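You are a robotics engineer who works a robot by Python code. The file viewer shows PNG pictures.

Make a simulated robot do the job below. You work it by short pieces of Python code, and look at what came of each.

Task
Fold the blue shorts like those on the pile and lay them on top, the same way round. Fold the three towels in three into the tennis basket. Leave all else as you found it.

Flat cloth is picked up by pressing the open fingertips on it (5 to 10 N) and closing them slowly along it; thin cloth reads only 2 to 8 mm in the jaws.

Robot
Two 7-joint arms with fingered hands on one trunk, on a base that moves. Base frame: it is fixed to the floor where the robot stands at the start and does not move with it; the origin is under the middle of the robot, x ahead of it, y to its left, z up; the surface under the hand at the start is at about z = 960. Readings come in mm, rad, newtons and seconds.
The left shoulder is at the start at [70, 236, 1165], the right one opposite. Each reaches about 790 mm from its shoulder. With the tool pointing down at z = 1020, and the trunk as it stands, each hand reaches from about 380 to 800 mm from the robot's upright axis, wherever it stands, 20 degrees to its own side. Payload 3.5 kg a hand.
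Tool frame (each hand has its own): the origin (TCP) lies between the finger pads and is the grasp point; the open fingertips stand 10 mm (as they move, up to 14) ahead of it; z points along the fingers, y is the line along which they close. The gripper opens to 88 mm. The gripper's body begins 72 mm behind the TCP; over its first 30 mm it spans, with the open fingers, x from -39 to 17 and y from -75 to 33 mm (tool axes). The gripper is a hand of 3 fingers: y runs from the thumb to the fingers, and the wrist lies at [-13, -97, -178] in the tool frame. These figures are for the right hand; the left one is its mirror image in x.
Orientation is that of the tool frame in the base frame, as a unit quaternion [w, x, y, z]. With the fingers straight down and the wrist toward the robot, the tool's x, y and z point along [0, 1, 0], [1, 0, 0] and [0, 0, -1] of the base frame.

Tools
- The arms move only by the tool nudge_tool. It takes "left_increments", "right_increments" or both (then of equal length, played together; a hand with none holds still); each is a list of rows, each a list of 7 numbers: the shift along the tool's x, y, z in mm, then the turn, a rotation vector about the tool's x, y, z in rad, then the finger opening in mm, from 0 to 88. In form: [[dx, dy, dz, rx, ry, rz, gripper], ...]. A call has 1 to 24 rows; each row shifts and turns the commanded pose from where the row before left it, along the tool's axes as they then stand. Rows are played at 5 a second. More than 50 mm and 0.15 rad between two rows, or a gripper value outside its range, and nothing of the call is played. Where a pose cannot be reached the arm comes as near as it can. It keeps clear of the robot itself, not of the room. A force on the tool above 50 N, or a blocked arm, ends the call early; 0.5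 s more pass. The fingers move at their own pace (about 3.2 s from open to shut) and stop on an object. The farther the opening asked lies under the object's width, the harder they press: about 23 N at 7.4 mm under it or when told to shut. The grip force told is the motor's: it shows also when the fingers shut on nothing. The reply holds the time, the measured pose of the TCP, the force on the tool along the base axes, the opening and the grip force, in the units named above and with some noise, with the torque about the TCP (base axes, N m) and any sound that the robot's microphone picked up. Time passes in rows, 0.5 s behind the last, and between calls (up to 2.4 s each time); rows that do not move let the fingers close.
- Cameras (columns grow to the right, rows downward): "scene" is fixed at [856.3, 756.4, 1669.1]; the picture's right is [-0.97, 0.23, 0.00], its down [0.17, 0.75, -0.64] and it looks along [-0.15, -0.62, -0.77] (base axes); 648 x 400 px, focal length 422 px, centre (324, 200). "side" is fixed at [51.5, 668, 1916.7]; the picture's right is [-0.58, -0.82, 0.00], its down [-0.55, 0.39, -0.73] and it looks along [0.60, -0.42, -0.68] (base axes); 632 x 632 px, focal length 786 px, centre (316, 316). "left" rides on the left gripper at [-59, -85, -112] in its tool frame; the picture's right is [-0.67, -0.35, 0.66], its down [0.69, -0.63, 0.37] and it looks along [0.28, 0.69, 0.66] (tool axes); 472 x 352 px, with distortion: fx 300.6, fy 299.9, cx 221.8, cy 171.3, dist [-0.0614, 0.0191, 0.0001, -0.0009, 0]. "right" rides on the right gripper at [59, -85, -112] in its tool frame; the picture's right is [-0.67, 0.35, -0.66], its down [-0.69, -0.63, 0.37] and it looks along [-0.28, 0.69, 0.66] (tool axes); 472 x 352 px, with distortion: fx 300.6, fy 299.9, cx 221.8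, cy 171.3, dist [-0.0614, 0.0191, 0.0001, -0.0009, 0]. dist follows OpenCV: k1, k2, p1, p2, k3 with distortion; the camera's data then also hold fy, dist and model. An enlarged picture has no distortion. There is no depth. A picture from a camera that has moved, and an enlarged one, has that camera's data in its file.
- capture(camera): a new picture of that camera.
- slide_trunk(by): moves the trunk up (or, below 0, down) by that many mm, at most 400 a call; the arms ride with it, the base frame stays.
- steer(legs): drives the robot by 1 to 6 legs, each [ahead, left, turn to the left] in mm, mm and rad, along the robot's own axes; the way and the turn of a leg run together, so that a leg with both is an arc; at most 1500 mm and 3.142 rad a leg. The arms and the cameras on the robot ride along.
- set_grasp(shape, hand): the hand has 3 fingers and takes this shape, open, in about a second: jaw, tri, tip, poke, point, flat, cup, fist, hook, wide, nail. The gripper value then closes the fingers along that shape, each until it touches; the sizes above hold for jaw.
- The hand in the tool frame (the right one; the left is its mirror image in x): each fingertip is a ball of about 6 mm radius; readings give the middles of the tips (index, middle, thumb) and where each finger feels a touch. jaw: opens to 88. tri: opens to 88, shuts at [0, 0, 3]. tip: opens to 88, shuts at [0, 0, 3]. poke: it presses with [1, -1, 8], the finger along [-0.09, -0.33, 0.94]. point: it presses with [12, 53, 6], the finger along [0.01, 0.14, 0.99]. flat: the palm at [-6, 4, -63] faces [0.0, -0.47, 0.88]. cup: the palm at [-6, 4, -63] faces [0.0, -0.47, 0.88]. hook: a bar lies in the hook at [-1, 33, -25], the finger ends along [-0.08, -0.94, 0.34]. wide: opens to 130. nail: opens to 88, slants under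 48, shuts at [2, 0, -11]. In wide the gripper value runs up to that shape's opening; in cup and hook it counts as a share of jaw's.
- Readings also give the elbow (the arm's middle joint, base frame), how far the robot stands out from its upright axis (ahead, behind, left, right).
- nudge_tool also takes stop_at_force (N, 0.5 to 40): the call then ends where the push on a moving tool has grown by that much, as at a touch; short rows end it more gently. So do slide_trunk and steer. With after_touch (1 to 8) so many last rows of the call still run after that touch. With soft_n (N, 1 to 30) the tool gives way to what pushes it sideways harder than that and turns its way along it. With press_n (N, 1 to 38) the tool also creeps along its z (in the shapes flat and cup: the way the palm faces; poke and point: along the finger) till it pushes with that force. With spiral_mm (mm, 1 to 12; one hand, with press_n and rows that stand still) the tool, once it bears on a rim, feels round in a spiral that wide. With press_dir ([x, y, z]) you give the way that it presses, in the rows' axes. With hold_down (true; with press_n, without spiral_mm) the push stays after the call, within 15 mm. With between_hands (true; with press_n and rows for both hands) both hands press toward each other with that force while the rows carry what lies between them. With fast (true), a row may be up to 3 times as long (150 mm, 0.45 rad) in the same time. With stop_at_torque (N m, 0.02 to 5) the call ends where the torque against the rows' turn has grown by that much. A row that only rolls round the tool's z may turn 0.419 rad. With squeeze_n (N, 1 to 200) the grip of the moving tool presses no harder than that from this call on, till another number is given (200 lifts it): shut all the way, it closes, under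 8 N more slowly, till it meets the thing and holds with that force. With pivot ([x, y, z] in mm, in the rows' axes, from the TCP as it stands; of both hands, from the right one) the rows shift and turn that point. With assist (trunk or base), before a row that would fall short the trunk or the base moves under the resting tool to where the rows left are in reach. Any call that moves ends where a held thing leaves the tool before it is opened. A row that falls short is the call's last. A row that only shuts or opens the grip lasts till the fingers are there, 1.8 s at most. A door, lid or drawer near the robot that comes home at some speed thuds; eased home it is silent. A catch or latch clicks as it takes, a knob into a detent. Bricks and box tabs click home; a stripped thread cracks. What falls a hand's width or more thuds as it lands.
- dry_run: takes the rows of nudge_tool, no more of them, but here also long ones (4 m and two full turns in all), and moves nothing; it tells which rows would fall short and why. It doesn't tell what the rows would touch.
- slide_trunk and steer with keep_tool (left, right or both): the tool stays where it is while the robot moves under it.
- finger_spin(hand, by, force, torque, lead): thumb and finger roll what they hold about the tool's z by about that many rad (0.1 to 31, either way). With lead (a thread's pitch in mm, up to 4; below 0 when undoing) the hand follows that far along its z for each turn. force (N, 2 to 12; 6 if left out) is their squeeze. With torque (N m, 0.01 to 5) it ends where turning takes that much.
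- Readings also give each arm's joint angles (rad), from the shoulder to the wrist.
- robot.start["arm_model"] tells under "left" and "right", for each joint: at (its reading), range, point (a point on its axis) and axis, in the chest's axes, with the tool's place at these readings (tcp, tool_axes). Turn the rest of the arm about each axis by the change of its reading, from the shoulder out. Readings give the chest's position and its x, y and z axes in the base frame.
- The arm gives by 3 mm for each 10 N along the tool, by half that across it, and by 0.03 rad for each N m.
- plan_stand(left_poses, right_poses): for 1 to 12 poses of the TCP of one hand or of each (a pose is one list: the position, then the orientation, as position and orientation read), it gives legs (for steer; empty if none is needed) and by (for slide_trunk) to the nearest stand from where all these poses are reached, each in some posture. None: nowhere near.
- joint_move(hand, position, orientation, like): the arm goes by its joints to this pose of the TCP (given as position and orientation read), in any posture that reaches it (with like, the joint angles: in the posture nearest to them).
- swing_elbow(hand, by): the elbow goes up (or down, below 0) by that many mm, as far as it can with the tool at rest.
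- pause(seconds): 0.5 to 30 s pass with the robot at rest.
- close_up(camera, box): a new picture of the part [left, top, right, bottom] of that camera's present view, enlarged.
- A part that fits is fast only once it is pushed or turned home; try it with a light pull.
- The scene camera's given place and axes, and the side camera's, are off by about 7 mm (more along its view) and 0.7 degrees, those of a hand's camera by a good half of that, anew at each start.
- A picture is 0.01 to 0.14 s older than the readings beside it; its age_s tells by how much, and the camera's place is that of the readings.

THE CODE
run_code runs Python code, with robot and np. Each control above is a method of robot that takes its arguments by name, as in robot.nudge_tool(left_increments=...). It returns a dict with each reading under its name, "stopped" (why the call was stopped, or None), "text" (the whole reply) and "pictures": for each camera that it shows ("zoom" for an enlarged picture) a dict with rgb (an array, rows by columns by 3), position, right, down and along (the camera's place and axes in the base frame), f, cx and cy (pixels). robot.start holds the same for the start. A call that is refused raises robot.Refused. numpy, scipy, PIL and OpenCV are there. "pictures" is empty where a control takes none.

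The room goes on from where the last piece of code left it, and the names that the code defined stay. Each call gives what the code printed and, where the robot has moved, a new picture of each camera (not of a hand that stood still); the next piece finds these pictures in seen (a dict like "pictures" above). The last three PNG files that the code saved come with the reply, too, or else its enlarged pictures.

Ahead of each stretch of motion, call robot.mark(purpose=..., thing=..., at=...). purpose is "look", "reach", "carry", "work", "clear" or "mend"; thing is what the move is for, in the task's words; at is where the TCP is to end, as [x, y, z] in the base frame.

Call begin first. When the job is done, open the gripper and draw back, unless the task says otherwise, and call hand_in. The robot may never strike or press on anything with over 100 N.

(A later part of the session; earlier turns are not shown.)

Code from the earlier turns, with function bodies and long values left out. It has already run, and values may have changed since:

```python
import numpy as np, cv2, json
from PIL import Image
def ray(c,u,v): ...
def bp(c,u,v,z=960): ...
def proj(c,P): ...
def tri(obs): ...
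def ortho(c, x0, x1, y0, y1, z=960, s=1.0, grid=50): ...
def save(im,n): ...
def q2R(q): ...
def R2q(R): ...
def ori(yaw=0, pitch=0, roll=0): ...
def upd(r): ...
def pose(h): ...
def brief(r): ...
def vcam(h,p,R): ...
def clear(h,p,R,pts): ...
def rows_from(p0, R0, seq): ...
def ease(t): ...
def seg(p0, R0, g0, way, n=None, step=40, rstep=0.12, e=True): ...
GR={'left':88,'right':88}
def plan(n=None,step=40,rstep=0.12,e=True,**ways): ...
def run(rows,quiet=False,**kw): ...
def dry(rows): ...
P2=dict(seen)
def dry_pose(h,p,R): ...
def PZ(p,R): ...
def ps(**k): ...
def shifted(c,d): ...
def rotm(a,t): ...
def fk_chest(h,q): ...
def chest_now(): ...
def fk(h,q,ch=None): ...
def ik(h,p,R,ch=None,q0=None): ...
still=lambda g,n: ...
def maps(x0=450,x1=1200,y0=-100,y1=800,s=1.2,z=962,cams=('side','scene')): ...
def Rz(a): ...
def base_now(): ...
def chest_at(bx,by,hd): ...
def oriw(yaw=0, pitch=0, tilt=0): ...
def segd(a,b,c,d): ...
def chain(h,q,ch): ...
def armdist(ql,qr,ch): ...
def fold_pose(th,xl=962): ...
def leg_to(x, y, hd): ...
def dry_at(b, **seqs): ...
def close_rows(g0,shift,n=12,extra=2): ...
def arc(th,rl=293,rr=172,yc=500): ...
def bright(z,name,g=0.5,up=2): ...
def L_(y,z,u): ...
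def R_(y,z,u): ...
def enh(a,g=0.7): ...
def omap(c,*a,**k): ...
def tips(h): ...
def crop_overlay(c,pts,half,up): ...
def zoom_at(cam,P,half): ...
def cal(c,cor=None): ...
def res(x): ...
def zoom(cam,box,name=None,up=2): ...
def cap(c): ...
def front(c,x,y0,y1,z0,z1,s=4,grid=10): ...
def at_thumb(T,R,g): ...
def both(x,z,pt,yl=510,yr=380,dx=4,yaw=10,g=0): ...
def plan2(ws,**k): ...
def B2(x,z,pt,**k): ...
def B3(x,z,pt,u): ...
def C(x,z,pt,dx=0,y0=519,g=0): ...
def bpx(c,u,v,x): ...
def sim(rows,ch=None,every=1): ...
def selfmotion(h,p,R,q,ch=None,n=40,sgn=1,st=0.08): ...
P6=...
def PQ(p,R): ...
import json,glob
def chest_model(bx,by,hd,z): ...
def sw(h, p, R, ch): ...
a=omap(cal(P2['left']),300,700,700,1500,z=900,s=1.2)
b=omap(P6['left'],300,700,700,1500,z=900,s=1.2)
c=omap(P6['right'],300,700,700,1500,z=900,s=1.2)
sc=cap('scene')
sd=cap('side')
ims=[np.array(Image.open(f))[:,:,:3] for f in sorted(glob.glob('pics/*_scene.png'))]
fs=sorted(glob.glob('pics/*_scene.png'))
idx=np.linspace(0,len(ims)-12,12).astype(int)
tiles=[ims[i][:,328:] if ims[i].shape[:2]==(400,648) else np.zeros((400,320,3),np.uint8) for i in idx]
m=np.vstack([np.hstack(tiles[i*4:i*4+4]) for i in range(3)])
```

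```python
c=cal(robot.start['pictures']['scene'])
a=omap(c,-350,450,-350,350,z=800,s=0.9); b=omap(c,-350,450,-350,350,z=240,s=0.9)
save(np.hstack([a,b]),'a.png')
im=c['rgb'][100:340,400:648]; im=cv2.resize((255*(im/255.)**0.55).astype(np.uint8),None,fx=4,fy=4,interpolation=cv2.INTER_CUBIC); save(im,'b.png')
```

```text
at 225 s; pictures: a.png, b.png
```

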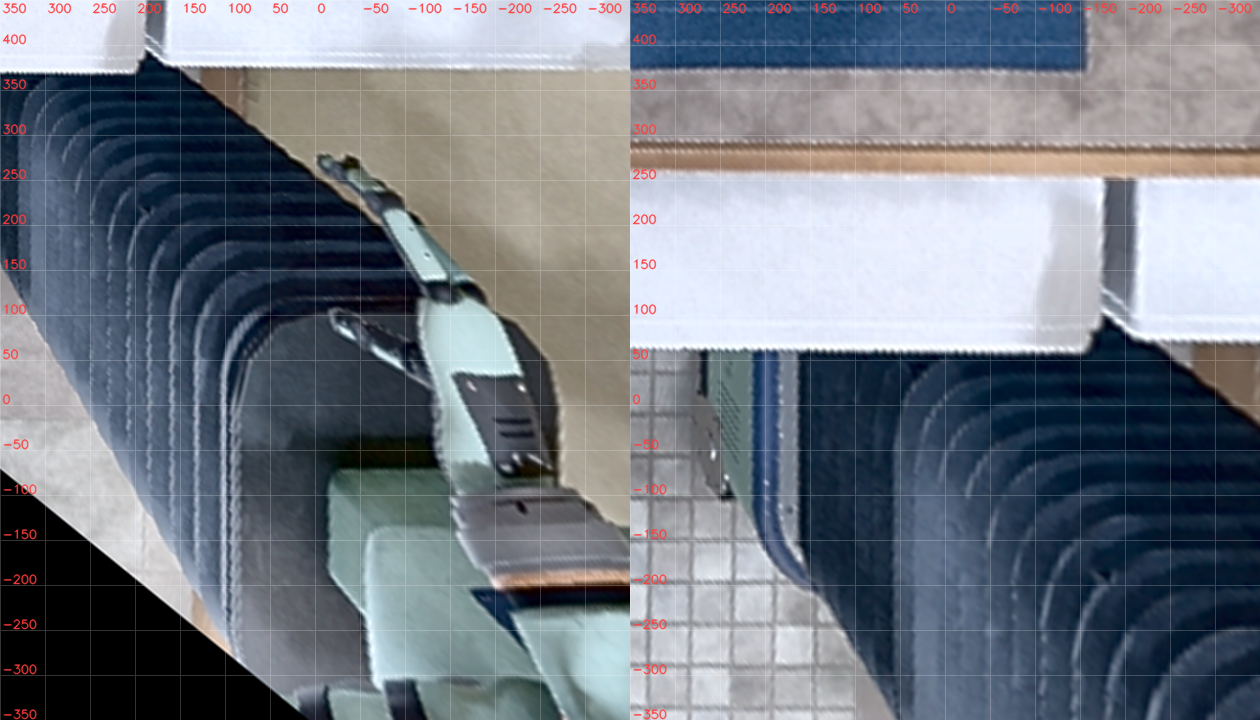

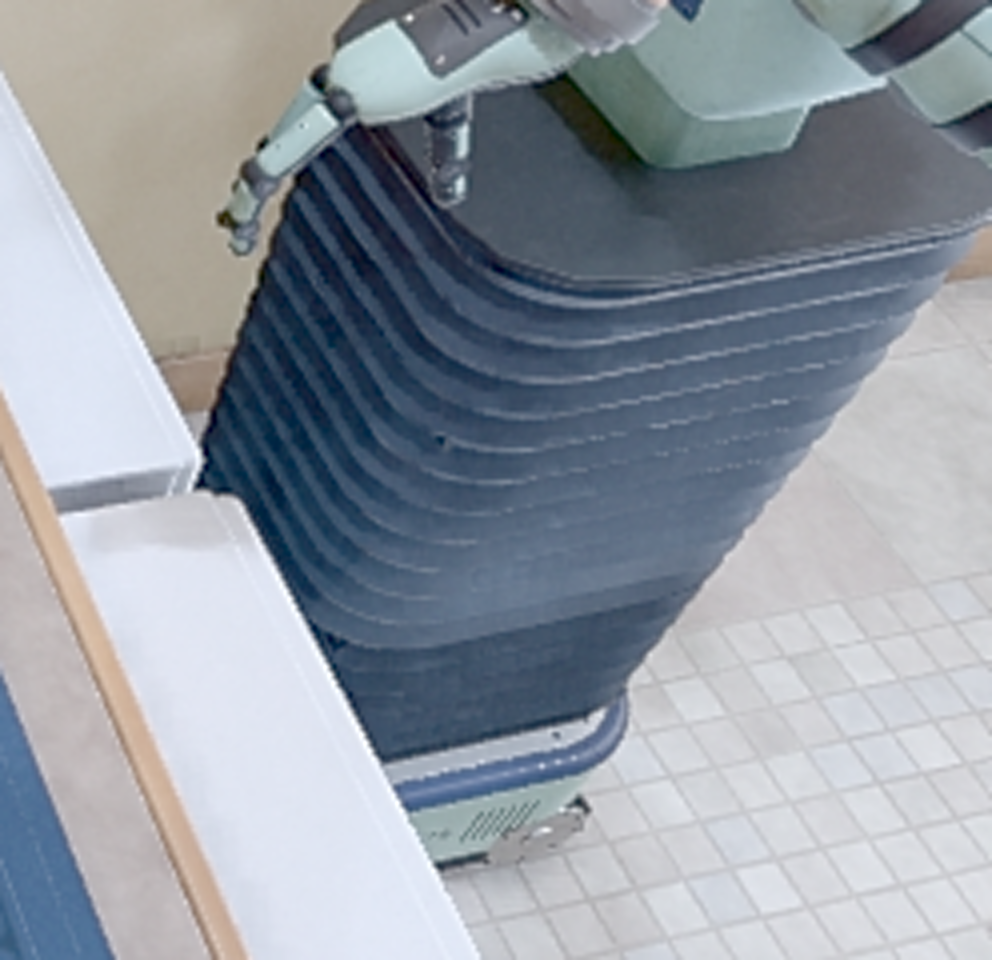

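```python
def base_clear(bx,by,hd,a=270,b=220,r=70):
    D=Rz(hd); pts=[]
    for sx,sy in ((1,1),(1,-1),(-1,-1),(-1,1)):
        for t in np.linspace(0,np.pi/2,8): pts.append([sx*(a-r+r*np.cos(t)),sy*(b-r+r*np.sin(t)),0])
    for s in np.linspace(-1,1,30): pts+= [[a,s*(b-r),0],[s*(a-r),-b,0],[s*(a-r),b,0]]
    P=np.array(pts)@D.T+[bx,by,0]
    dx=np.maximum(430-P[:,0],0); dy=np.maximum(P[:,1]-945,0)
    return round(float(np.hypot(dx,dy).min())),round(float(P[:,0].max())),round(float(P[:,1].min()))
for b in [(245,1235,-13),(255,1235,-10),(265,1225,-6),(240,1215,-17),(230,1200,-20)]:
    print(b,base_clear(*b),[(z,round(sw('left',[950,1050,971],ori(-30,3),chest_model(*b,z))),round(sw('right',[950,870,971],ori(-8,3),chest_model(*b,z)))) for z in (1145,1100,1060)])
print([base_clear(132+18*s,967+260*s,-8*s) for s in np.linspace(0,1,6)])
```

```text
(245, 1235, -13) (32, 544, 974) [(1145, 597, 592), (1100, 588, 582), (1060, 583, 576)]
(255, 1235, -10) (38, 548, 983) [(1145, 602, 570), (1100, 593, 560), (1060, 588, 554)]
(265, 1225, -6) (40, 549, 985) [(1145, 605, 542), (1100, 596, 532), (1060, 592, 527)]
(240, 1215, -17) (11, 545, 943) [(1145, 573, 610), (1100, 564, 600), (1060, 559, 594)]
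(230, 1200, -20) (9, 539, 921) [(1145, 561, 630), (1100, 552, 620), (1060, 547, 615)]
[(28, 402, 747), (26, 410, 794), (27, 417, 840), (31, 424, 887), (47, 431, 934), (77, 439, 981)]
at 225 s; pictures: none, as the robot has not moved
```

```python
for b in [(240,1230,-17),(232,1210,-22),(225,1195,-27),(215,1175,-32)]:
    print(b,base_clear(*b),[(z,round(sw('left',[952,1050,971],ori(-22,4),chest_model(*b,z)))) for z in (1257,1200,1150)])
def leg_between(a,b):
    d=Rz(-a[2])@np.array([b[0]-a[0],b[1]-a[1],0.]); t=np.radians(b[2]-a[2])
    if abs(t)<1e-3: return [float(d[0]),float(d[1]),float(t)]
    V=np.array([[np.sin(t),-(1-np.cos(t))],[1-np.cos(t),np.sin(t)]])/t
    v=np.linalg.solve(V,d[:2]); return [float(v[0]),float(v[1]),float(t)]
def arc_pts(a,leg,n=8):
    out=[]
    for s in np.linspace(0,1,n+1):
        t=leg[2]*s
        V=np.array([[np.sin(t),-(1-np.cos(t))],[1-np.cos(t),np.sin(t)]])/t if abs(t)>1e-6 else np.eye(2)
        d=Rz(a[2])@np.r_[V@np.array(leg[:2])*s,0]; out.append((a[0]+d[0],a[1]+d[1],a[2]+np.degrees(t)))
    return out
a=(132.1,967.3,0.1); m=(140,1150,-15); b=(222,1195,-27)
for p,q in ((a,m),(m,b),(a,b)):
    print([base_clear(*x)[0] for x in arc_pts(p,leg_between(p,q))])
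```

```text
(240, 1230, -17) (25, 545, 958) [(1257, 621), (1200, 597), (1150, 582)]
(232, 1210, -22) (16, 543, 926) [(1257, 596), (1200, 572), (1150, 556)]
(225, 1195, -27) (26, 541, 901) [(1257, 574), (1200, 550), (1150, 533)]
(215, 1175, -32) (34, 534, 872) [(1257, 553), (1200, 528), (1150, 512)]
[28, 31, 34, 38, 42, 47, 52, 57, 63]
[63, 59, 55, 50, 46, 42, 37, 33, 29]
[28, 25, 24, 23, 22, 23, 24, 26, 29]
at 225 s; pictures: none, as the robot has not moved
```

```python
robot.mark(purpose='reach',thing='red towel, near left corner',at=[950,1050,1030])
print([base_clear(*x) for x in arc_pts(a,leg_to(212,1185,-30))])
r=robot.steer(legs=[leg_to(212,1185,-30)]); upd(r); brief(r)
rows=plan(left=[([880,1040,1150],ori(-24,2),48),([945,1052,1030],ori(-20,4),44)],step=42)
o=sim(rows,every=2); d=dry(rows)
if r['stopped'] is None and 'every row' in d['text'] and min(x[0][2] for x in o['left'])>1120:
    r=run(rows)
    l=cap('left'); rr=cap('right')
    save(np.hstack([omap(l,860,1160,900,1140,z=963,s=2.5,grid=20),omap(rr,860,1160,900,1140,z=963,s=2.5,grid=20)]),'a.png')
```

```text
[(28, 402, 747), (27, 415, 764), (27, 429, 781), (28, 444, 798), (29, 460, 815), (30, 476, 833), (32, 494, 850), (35, 512, 868), (39, 530, 885)]
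t 227.9 stopped: None
  left [703.2, 1010.8, 1249.4] y [ 0.83 -0.55 -0.05] z [-0.04  0.03 -1.  ] F [0.6, 0.7, 0.9] w 54.7 gf 0.1 elbow [667.0, 1309.0, 1279.0]
  right [599.0, 835.7, 1249.7] y [ 0.89 -0.46 -0.05] z [-0.05  0.02 -1.  ] F [-0.5, -2.3, 2.0] w 57.0 gf 0.0 elbow [318.0, 719.0, 1282.0]
  base [217.1, 1178.4, -0.527] chest [202.9, 1190.4, 1257.6] trunk [-333.0, 122.0]
   stops so far : 3
left elbow: [(668, 1311, 1268), (667, 1315, 1241), (665, 1322, 1220), (662, 1325, 1203), (657, 1321, 1185), (652, 1314, 1173), (652, 1314, 1173)] max q4 1.68 err 0.0 q end [ 1.12  0.59 -0.63  0.97  0.97 -1.34  1.01]
every row is in reach
left fingertips at the last pose, as now bent (base frame): [[975.0, 1035.0, 1030.0], [980.0, 1048.0, 1030.0], [912.0, 1064.0, 1026.0]]
t 230.7 stopped: None
  left [944.7, 1051.6, 1030.3] y [ 0.94 -0.34  0.07] z [ 0.07 -0.02 -1.  ] F [-0.2, 1.3, -0.4] w 44.6 gf 0.1 elbow [649.0, 1311.0, 1167.0]
  right [598.1, 835.0, 1249.8] y [ 0.89 -0.46 -0.05] z [-0.05  0.02 -1.  ] F [-0.4, -2.7, 2.0] w 57.0 gf 0.1 elbow [317.0, 719.0, 1282.0]
  base [217.0, 1178.3, -0.527] chest [202.6, 1189.6, 1257.5] trunk [-333.0, 122.0]
   left joints allow a turn about the tool's z of : [0.873, -0.873]
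   stops so far : 3
at 231 s; pictures: scene, right, left, side, a.png
```

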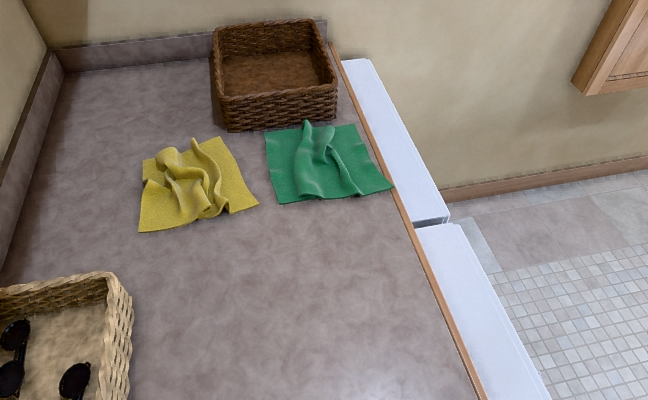

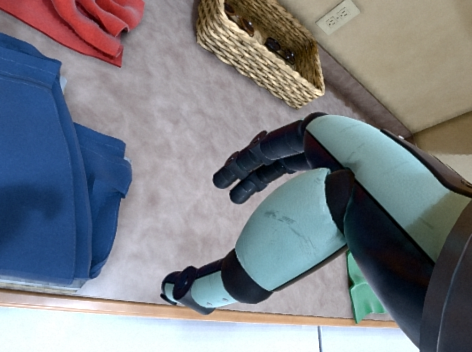

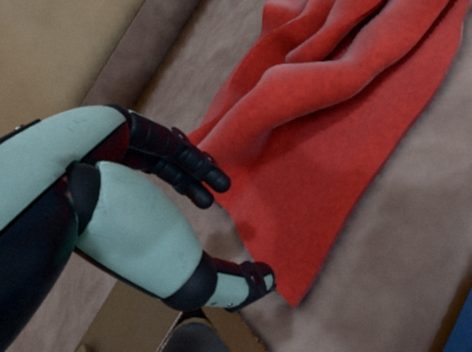

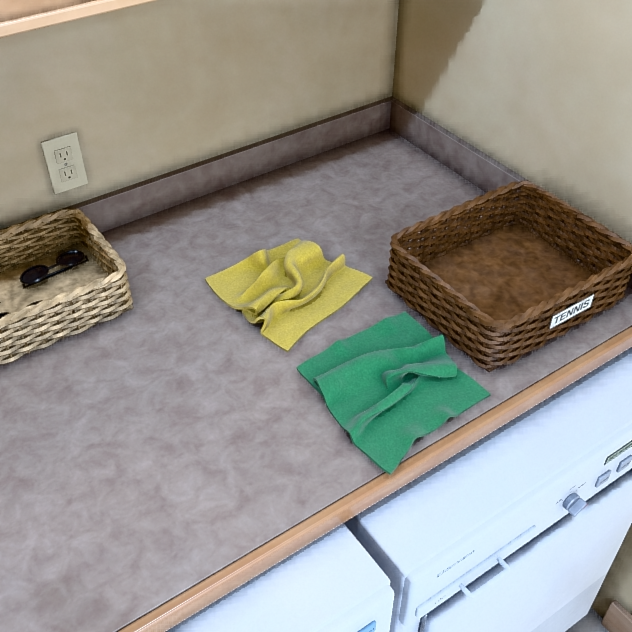

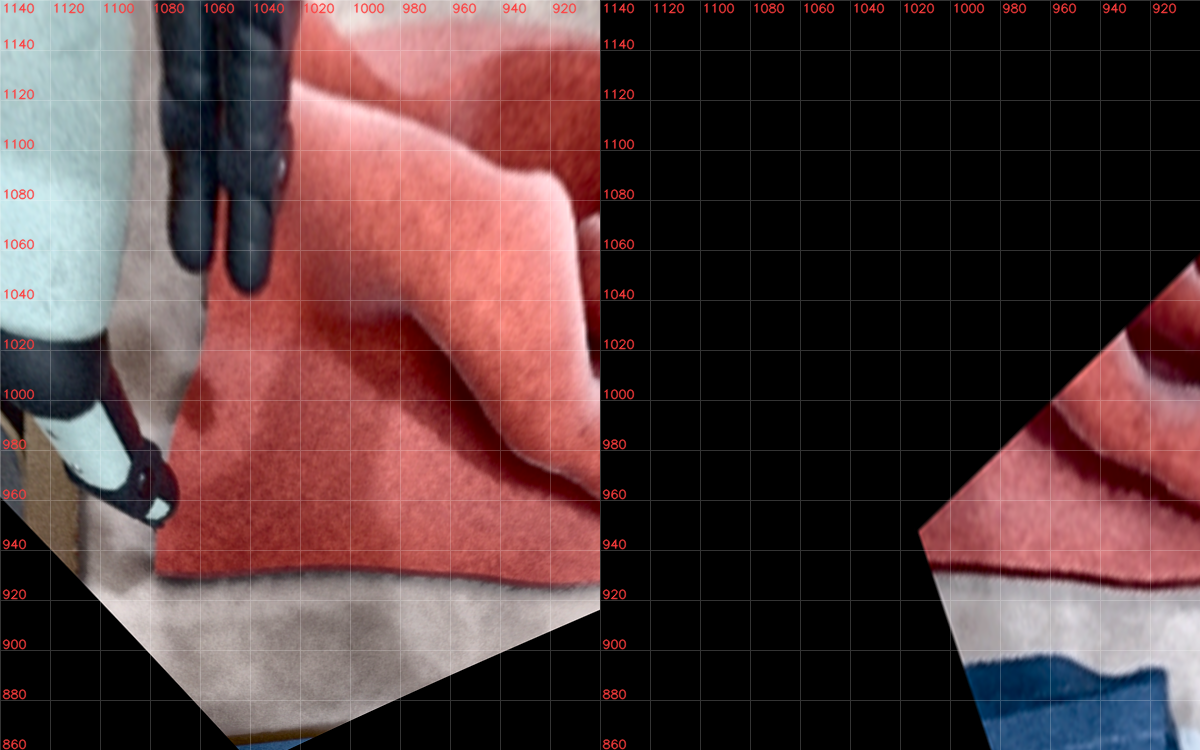

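```python
robot.mark(purpose='reach',thing='red towel, near left corner',at=[945,1052,970])
r=run(plan(left=[([945,1052,975],ori(-15,4),44)],step=22),quiet=True)
r=robot.nudge_tool(left_increments=still(44,5),press_n=7); upd(r); brief(r); print(tips('left'))
r=robot.nudge_tool(left_increments=close_rows(44,-12,n=10),press_n=7); upd(r); GR['left']=0; brief(r); print(tips('left'), [k for k in r if 'touch' in k], r['text'][-400:])
z=zoom('left',[170,150,370,300]); bright(z,'a.png',0.7)
```

```text
t 233.5 stopped: None
  left [945.0, 1051.0, 971.7] y [ 0.96 -0.26  0.07] z [ 0.06 -0.02 -1.  ] F [0.0, 0.6, 8.9] w 43.7 gf 0.1 elbow [638.0, 1296.0, 1149.0]
  right [596.9, 834.8, 1250.0] y [ 0.89 -0.46 -0.05] z [-0.05  0.02 -1.  ] F [-0.3, -2.5, 1.5] w 57.0 gf 0.1 elbow [318.0, 719.0, 1282.0]
  base [217.1, 1178.3, -0.527] chest [200.6, 1189.9, 1257.6] trunk [-333.0, 122.0]
   left_mean force : [-0.25, 1.45, 4.17]
   left_touch : [None, None, [-2.2, -32.6, 10.1]]
   right_mean force : [-0.29, -2.65, 1.79]
   left joints allow a turn about the tool's z of : [0.698, -0.524]
   stops so far : 3
[[ 971.71491432 1039.15235078  970.01282459]
 [ 975.10467015 1052.42629854  969.56352922]
 [ 918.10392206 1058.42366459  966.24745974]]
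t 236.3 stopped: None
  left [934.4, 1053.6, 969.9] y [ 0.96 -0.26  0.08] z [ 0.07 -0.02 -1.  ] F [2.7, 1.0, 7.9] w 7.6 gf 23.3 elbow [636.0, 1309.0, 1138.0]
  right [597.2, 834.6, 1250.0] y [ 0.89 -0.46 -0.05] z [-0.05  0.02 -1.  ] F [-0.3, -2.1, 2.1] w 57.0 gf 0.0 elbow [318.0, 719.0, 1282.0]
  base [217.0, 1178.3, -0.527] chest [201.0, 1189.7, 1257.6] trunk [-333.0, 122.0]
   left_mean force : [1.74, 0.39, 7.45]
   right_mean force : [-0.21, -2.45, 2.17]
   left joints allow a turn about the tool's z of : [0.873, -0.698]
   stops so far : 3
[[ 940.55815288 1043.86395766  969.28629599]
 [ 943.0618219  1059.34472216  969.19927992]
 [ 929.08545791 1054.50901591  969.28410033]] [] 951, -2.367, 1.881]
right_elbow: [318.0, 719.0, 1282.0]
left joints allow a turn about the tool's z of: [0.873, -0.698]
trunk travel left (down, up): [-333.0, 122.0]
robot x, y, heading: [217.0, 1178.3, -0.527]
stands out: [730.0, 250.0, 400.0, 420.0]
chest position: [201.0, 1189.7, 1257.6]
chest axes: [[0.8627, -0.5039, -0.0431], [0.5044, 0.8635, 0.0004], [0.037, -0.0221, 0.9991]]
stops so far: 3
at 236 s; pictures: scene, left, side, a.png
```

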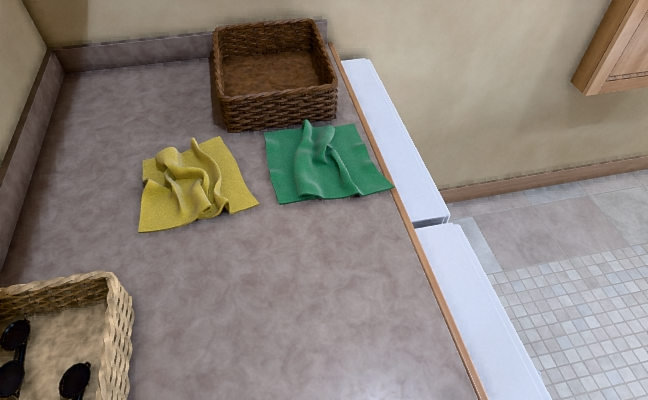

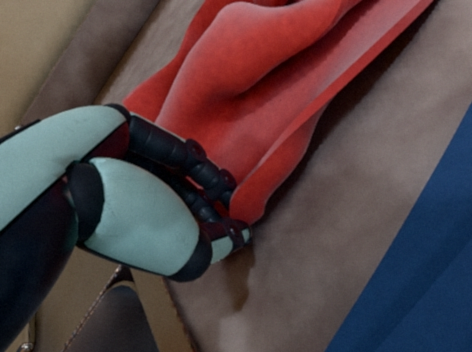

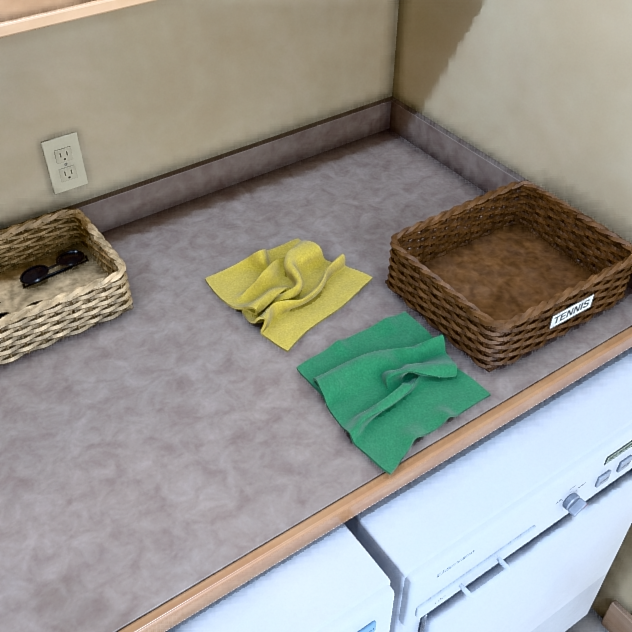

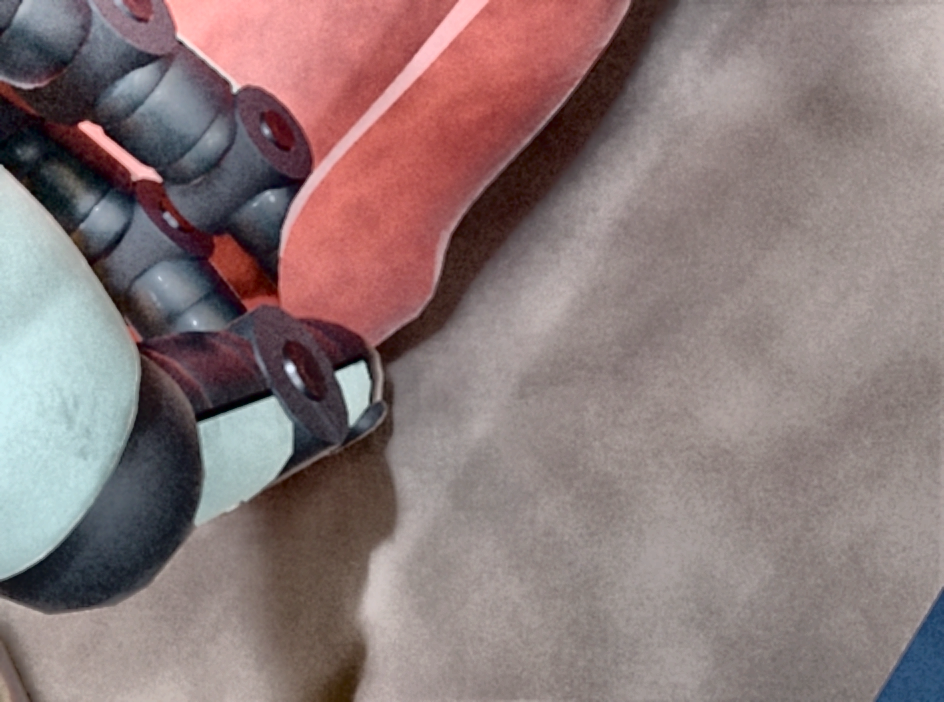

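```python
robot.mark(purpose='carry',thing='red towel, to the free counter',at=[890,1000,1500])
rows=plan(left=[([932,1050,1010],ori(-15,5),0),([925,1035,1160],ori(-18,14),0)],step=30)
o=sim(rows,every=3); r=run(rows)
l=cap('left'); rr=cap('right'); bright(l,'a.png',0.7); z=zoom('right',[0,0,200,150]); bright(z,'b.png',0.8)
```

```text
left elbow: [(637, 1310, 1142), (647, 1316, 1163), (655, 1315, 1189), (656, 1313, 1195)] max q4 1.24 err 0.0 q end [ 1.18  0.61 -0.48  1.24  0.91 -1.64  1.2 ]
t 238.5 stopped: None
  left [925.6, 1035.0, 1155.4] y [ 0.93 -0.3   0.24] z [ 0.22 -0.07 -0.97] F [1.8, 0.9, -1.3] w 4.4 gf 22.7 elbow [658.0, 1314.0, 1193.0]
  right [598.2, 834.7, 1249.7] y [ 0.89 -0.46 -0.05] z [-0.05  0.02 -1.  ] F [-0.3, -1.4, 1.6] w 57.0 gf 0.1 elbow [317.0, 719.0, 1282.0]
  base [217.1, 1178.3, -0.527] chest [202.6, 1189.3, 1257.2] trunk [-333.0, 122.0]
   left joints allow a turn about the tool's z of : [1.396, -1.047]
   stops so far : 3
at 239 s; pictures: scene, left, side, a.png, b.png
```

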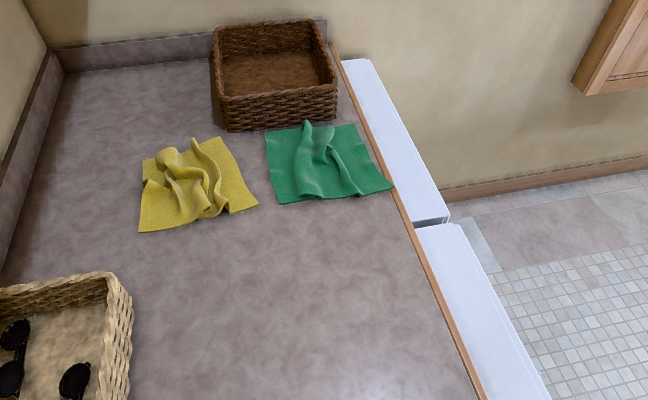

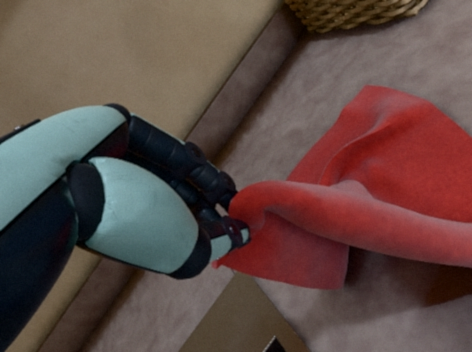

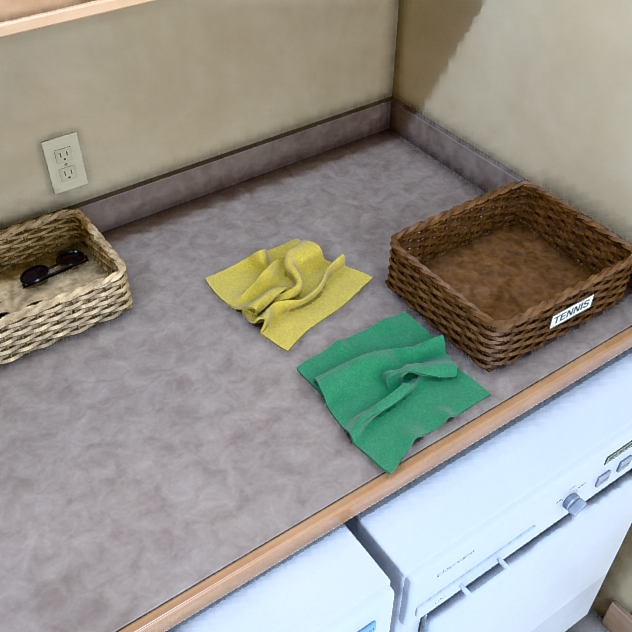

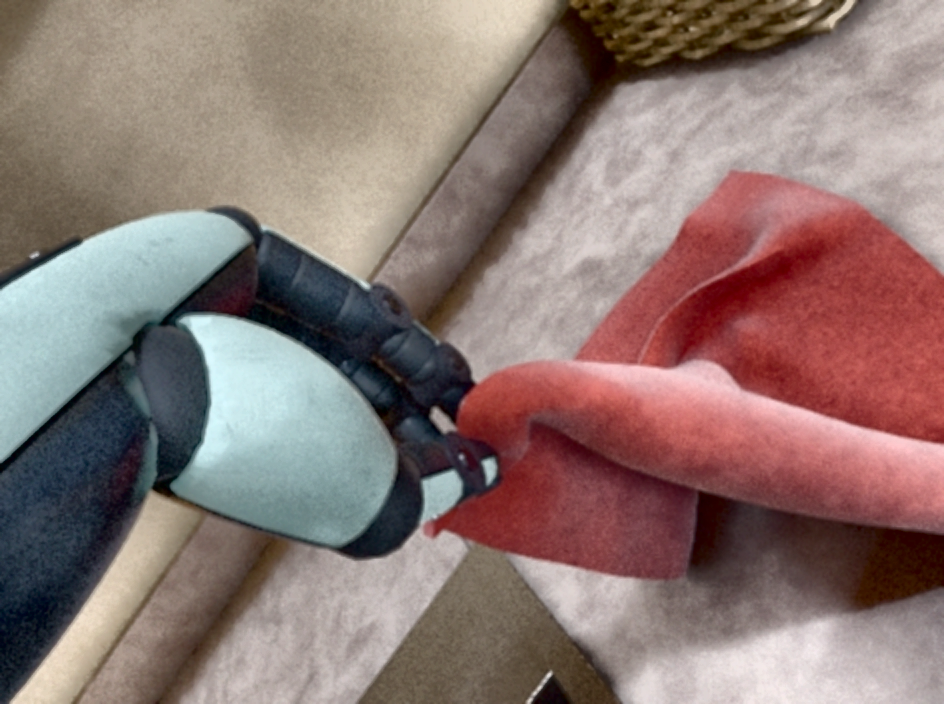

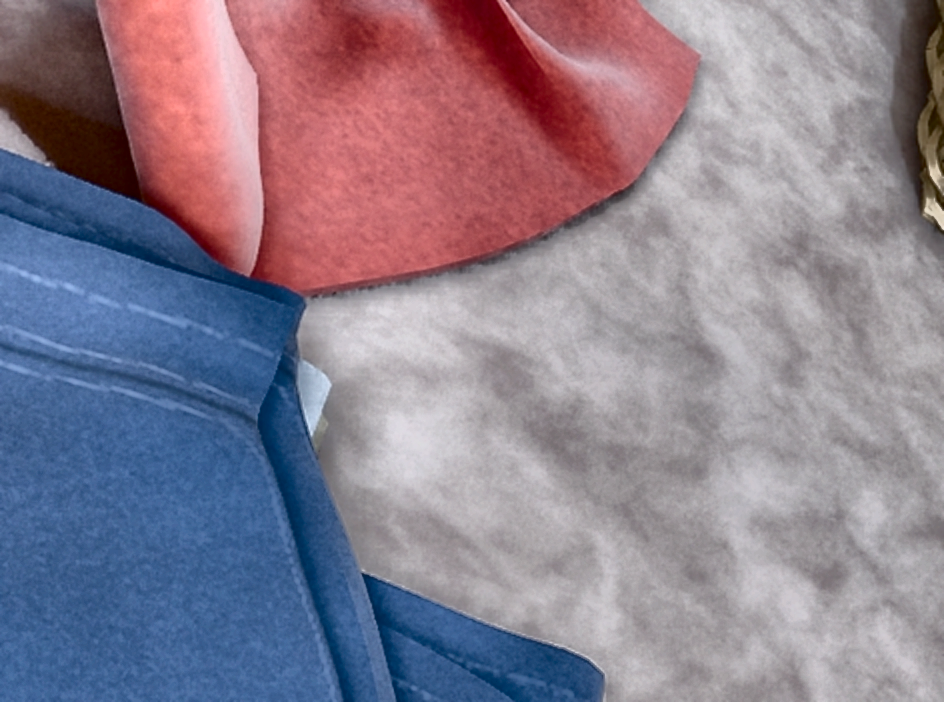

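```python
rows=plan(left=[([935,1020,1330],ori(-22,28),0),([915,1005,1450],ori(-26,40),0),([880,1000,1500],ori(-28,42),0)],step=38)
o=sim(rows,every=3); d=dry(rows)
if 'every row' in d['text']:
    r=run(rows)
    l=cap('left'); rr=cap('right'); bright(l,'a.png',0.7); bright(rr,'b.png',0.8)
```

```text
left elbow: [(659, 1311, 1201), (664, 1304, 1240), (663, 1291, 1292), (655, 1281, 1335), (649, 1276, 1352)] max q4 1.25 err 0.0 q end [ 1.7   0.64 -0.41  1.16  0.91 -1.58  0.99]
every row is in reach
left fingertips at the last pose, as now bent (base frame): [[883.0, 991.0, 1502.0], [889.0, 1005.0, 1503.0], [877.0, 1001.0, 1496.0]]
t 242.1 stopped: None
  left [880.3, 999.6, 1500.5] y [ 0.66 -0.35  0.67] z [ 0.59 -0.31 -0.75] F [1.1, 0.9, -0.7] w 3.7 gf 23.0 elbow [649.0, 1274.0, 1350.0]
  right [598.0, 834.5, 1249.7] y [ 0.89 -0.46 -0.05] z [-0.05  0.02 -1.  ] F [-0.4, -1.3, 1.7] w 57.0 gf 0.0 elbow [317.0, 719.0, 1282.0]
  base [217.0, 1178.3, -0.527] chest [202.2, 1189.3, 1257.5] trunk [-333.0, 122.0]
   left joints allow a turn about the tool's z of : [1.047, -1.047]
   stops so far : 3
at 243 s; pictures: scene, left, side, a.png, b.png
```

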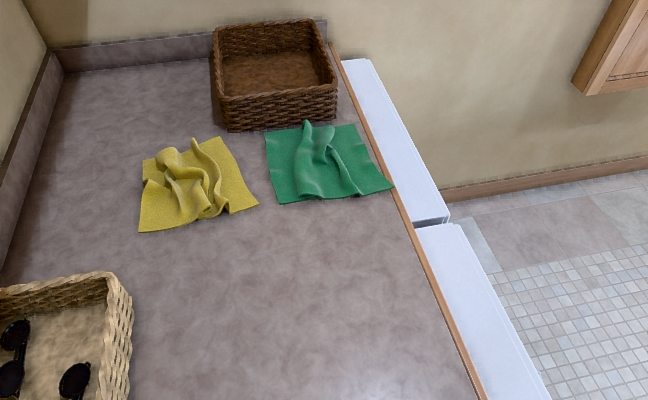

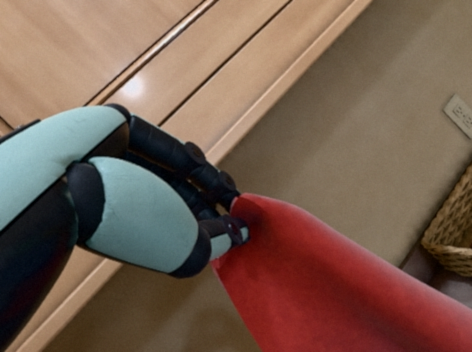

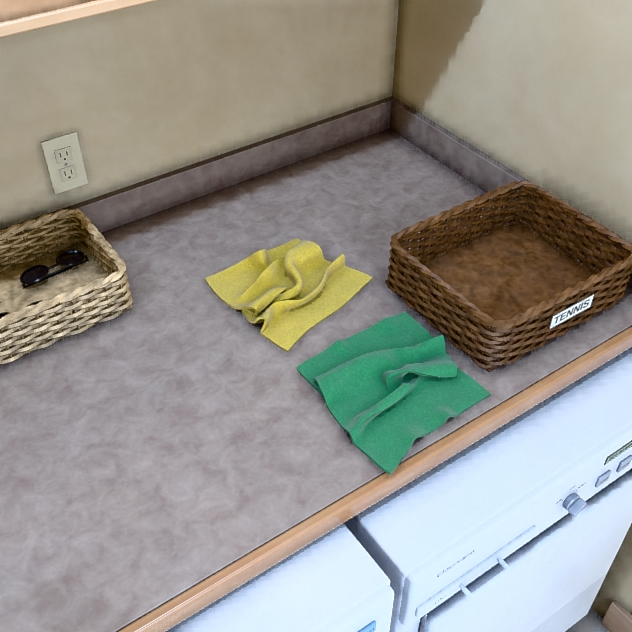

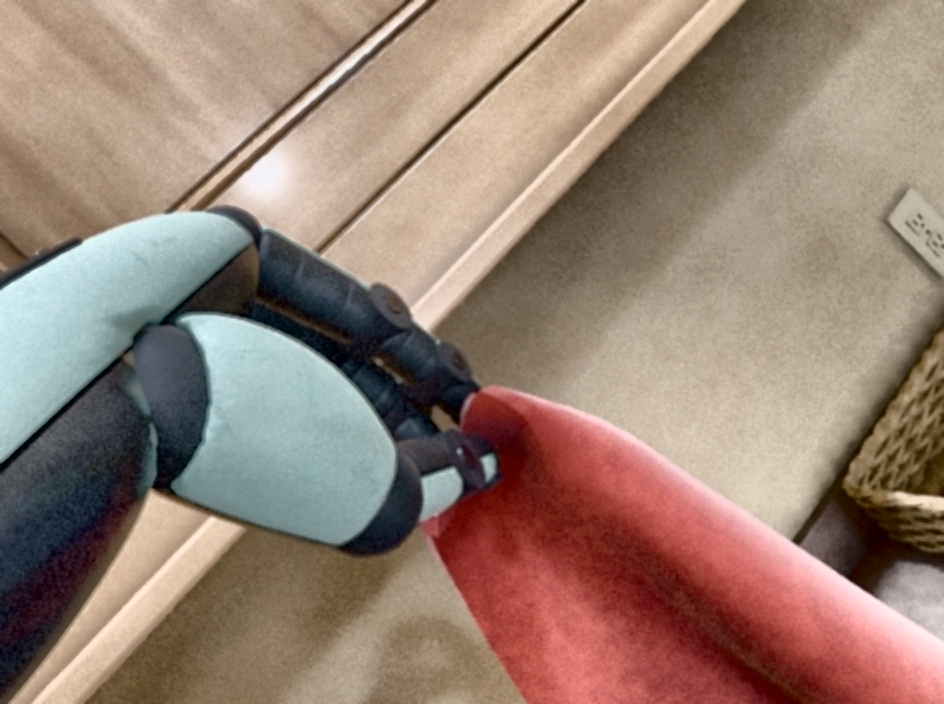

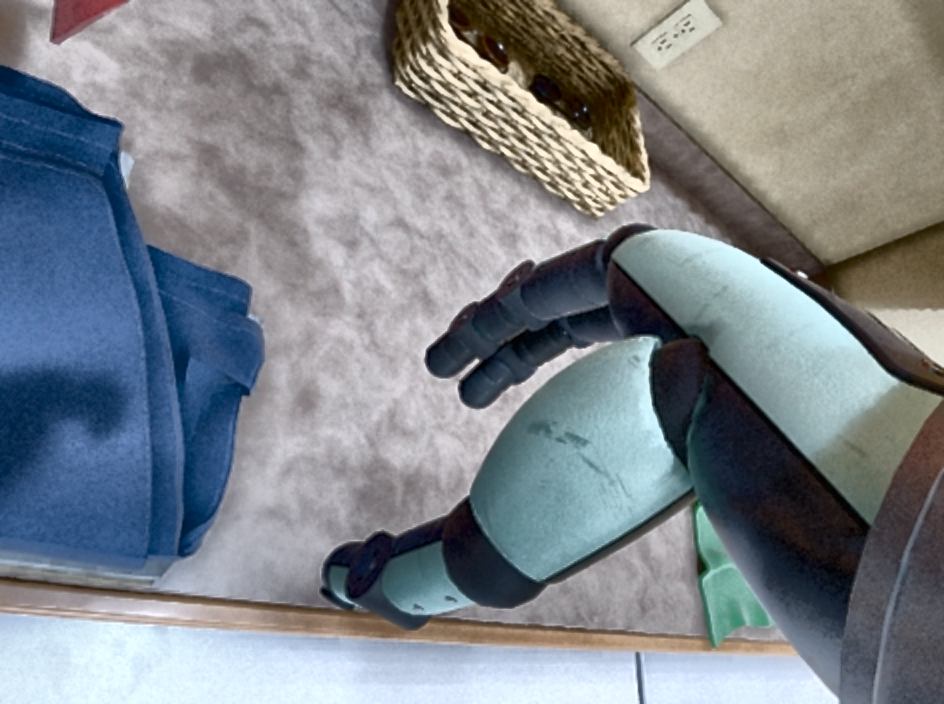

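```python
b0,t0=base_now(); a=(b0[0],b0[1],t0); m=(105,930,0); b=(110,400,0)
legs=[leg_between(a,m),leg_between(m,b)]
print([base_clear(*x)[0] for x in arc_pts(a,legs[0])])
robot.mark(purpose='carry',thing='red towel, to the free counter',at=[775,577,1500])
r=robot.steer(legs=legs); upd(r); brief(r)
sc=cap('scene'); sd=cap('side'); bright(sc,'a.png',0.8); bright(sd,'b.png',0.8)
```

```text
[32, 31, 32, 34, 36, 39, 44, 49, 55]
t 248.1 stopped: None
  left [770.3, 585.2, 1500.1] y [0.75 0.02 0.67] z [ 0.67  0.03 -0.75] F [0.5, 1.2, -0.7] w 2.5 gf 23.3 elbow [433.0, 711.0, 1350.0]
  right [607.1, 302.1, 1249.6] y [ 1.    0.04 -0.06] z [-0.06 -0.   -1.  ] F [-0.1, 0.4, 0.5] w 57.0 gf 0.0 elbow [421.0, 63.0, 1282.0]
  base [103.9, 415.2, -0.003] chest [87.5, 413.9, 1257.5] trunk [-333.0, 122.0]
   stops so far : 3
at 249 s; pictures: scene, right, left, side, a.png, b.png
```

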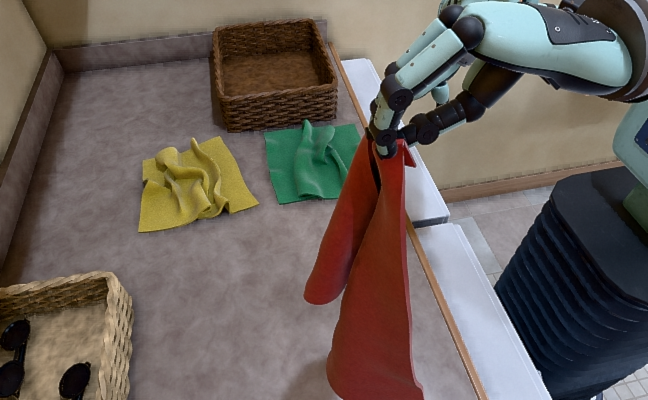

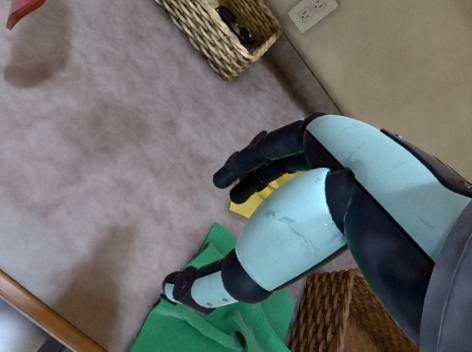

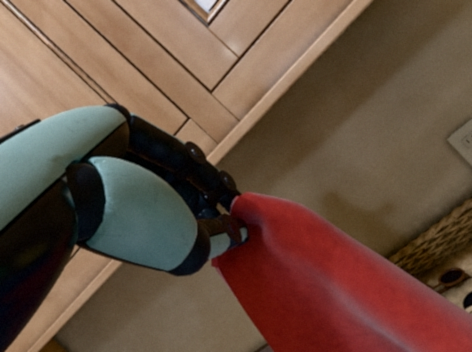

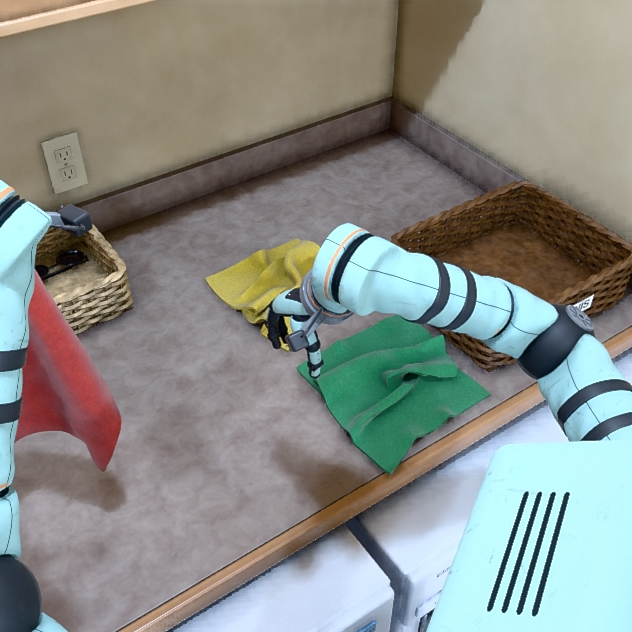

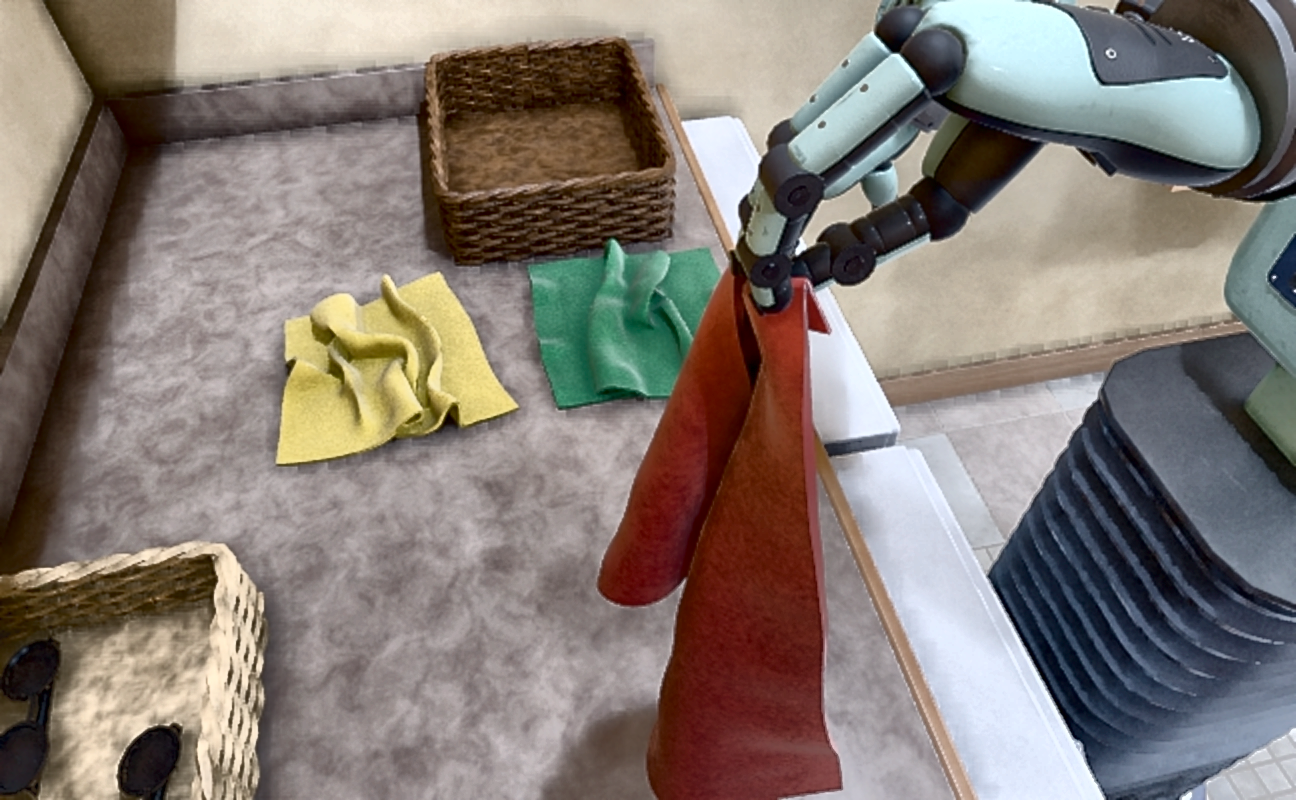

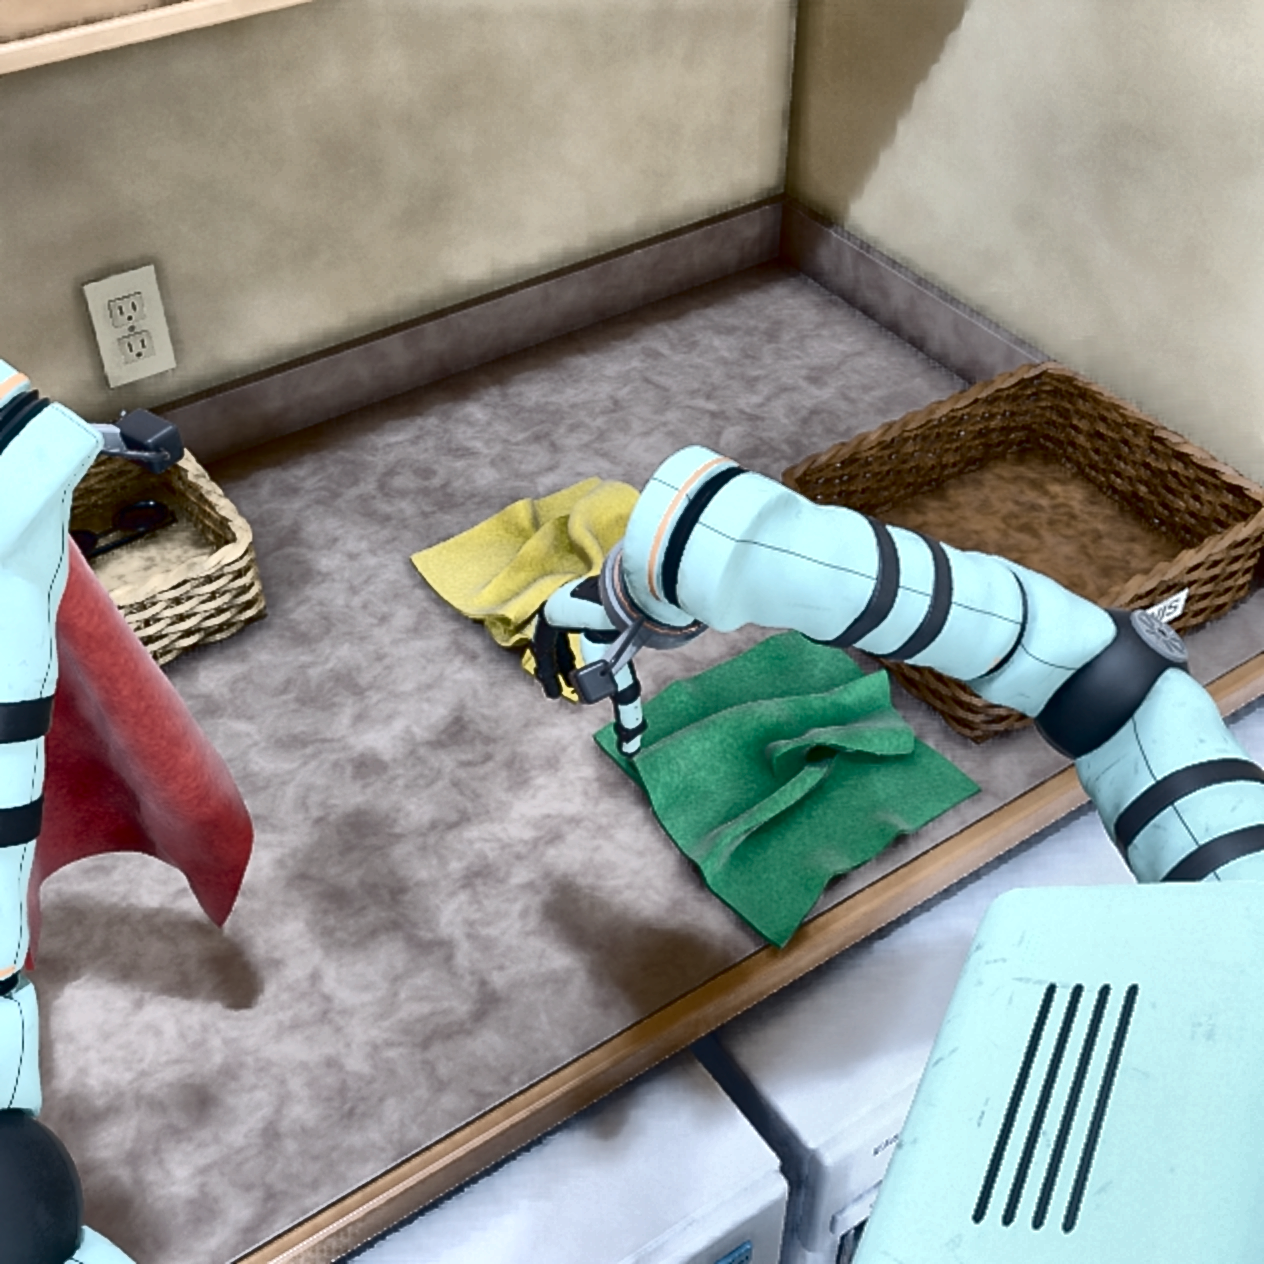

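```python
z1=zoom('scene',[270,120,500,400]); z2=zoom('side',[0,260,200,500]); bright(z1,'a.png',0.55); bright(z2,'b.png',0.6)
z3=zoom('right',[0,0,100,75]); bright(z3,'c.png',0.7)
print(z1['rgb'].shape,z2['rgb'].shape)
```

```text
(400, 648, 3) (632, 632, 3)
at 253 s; pictures: a.png, b.png, c.png
```

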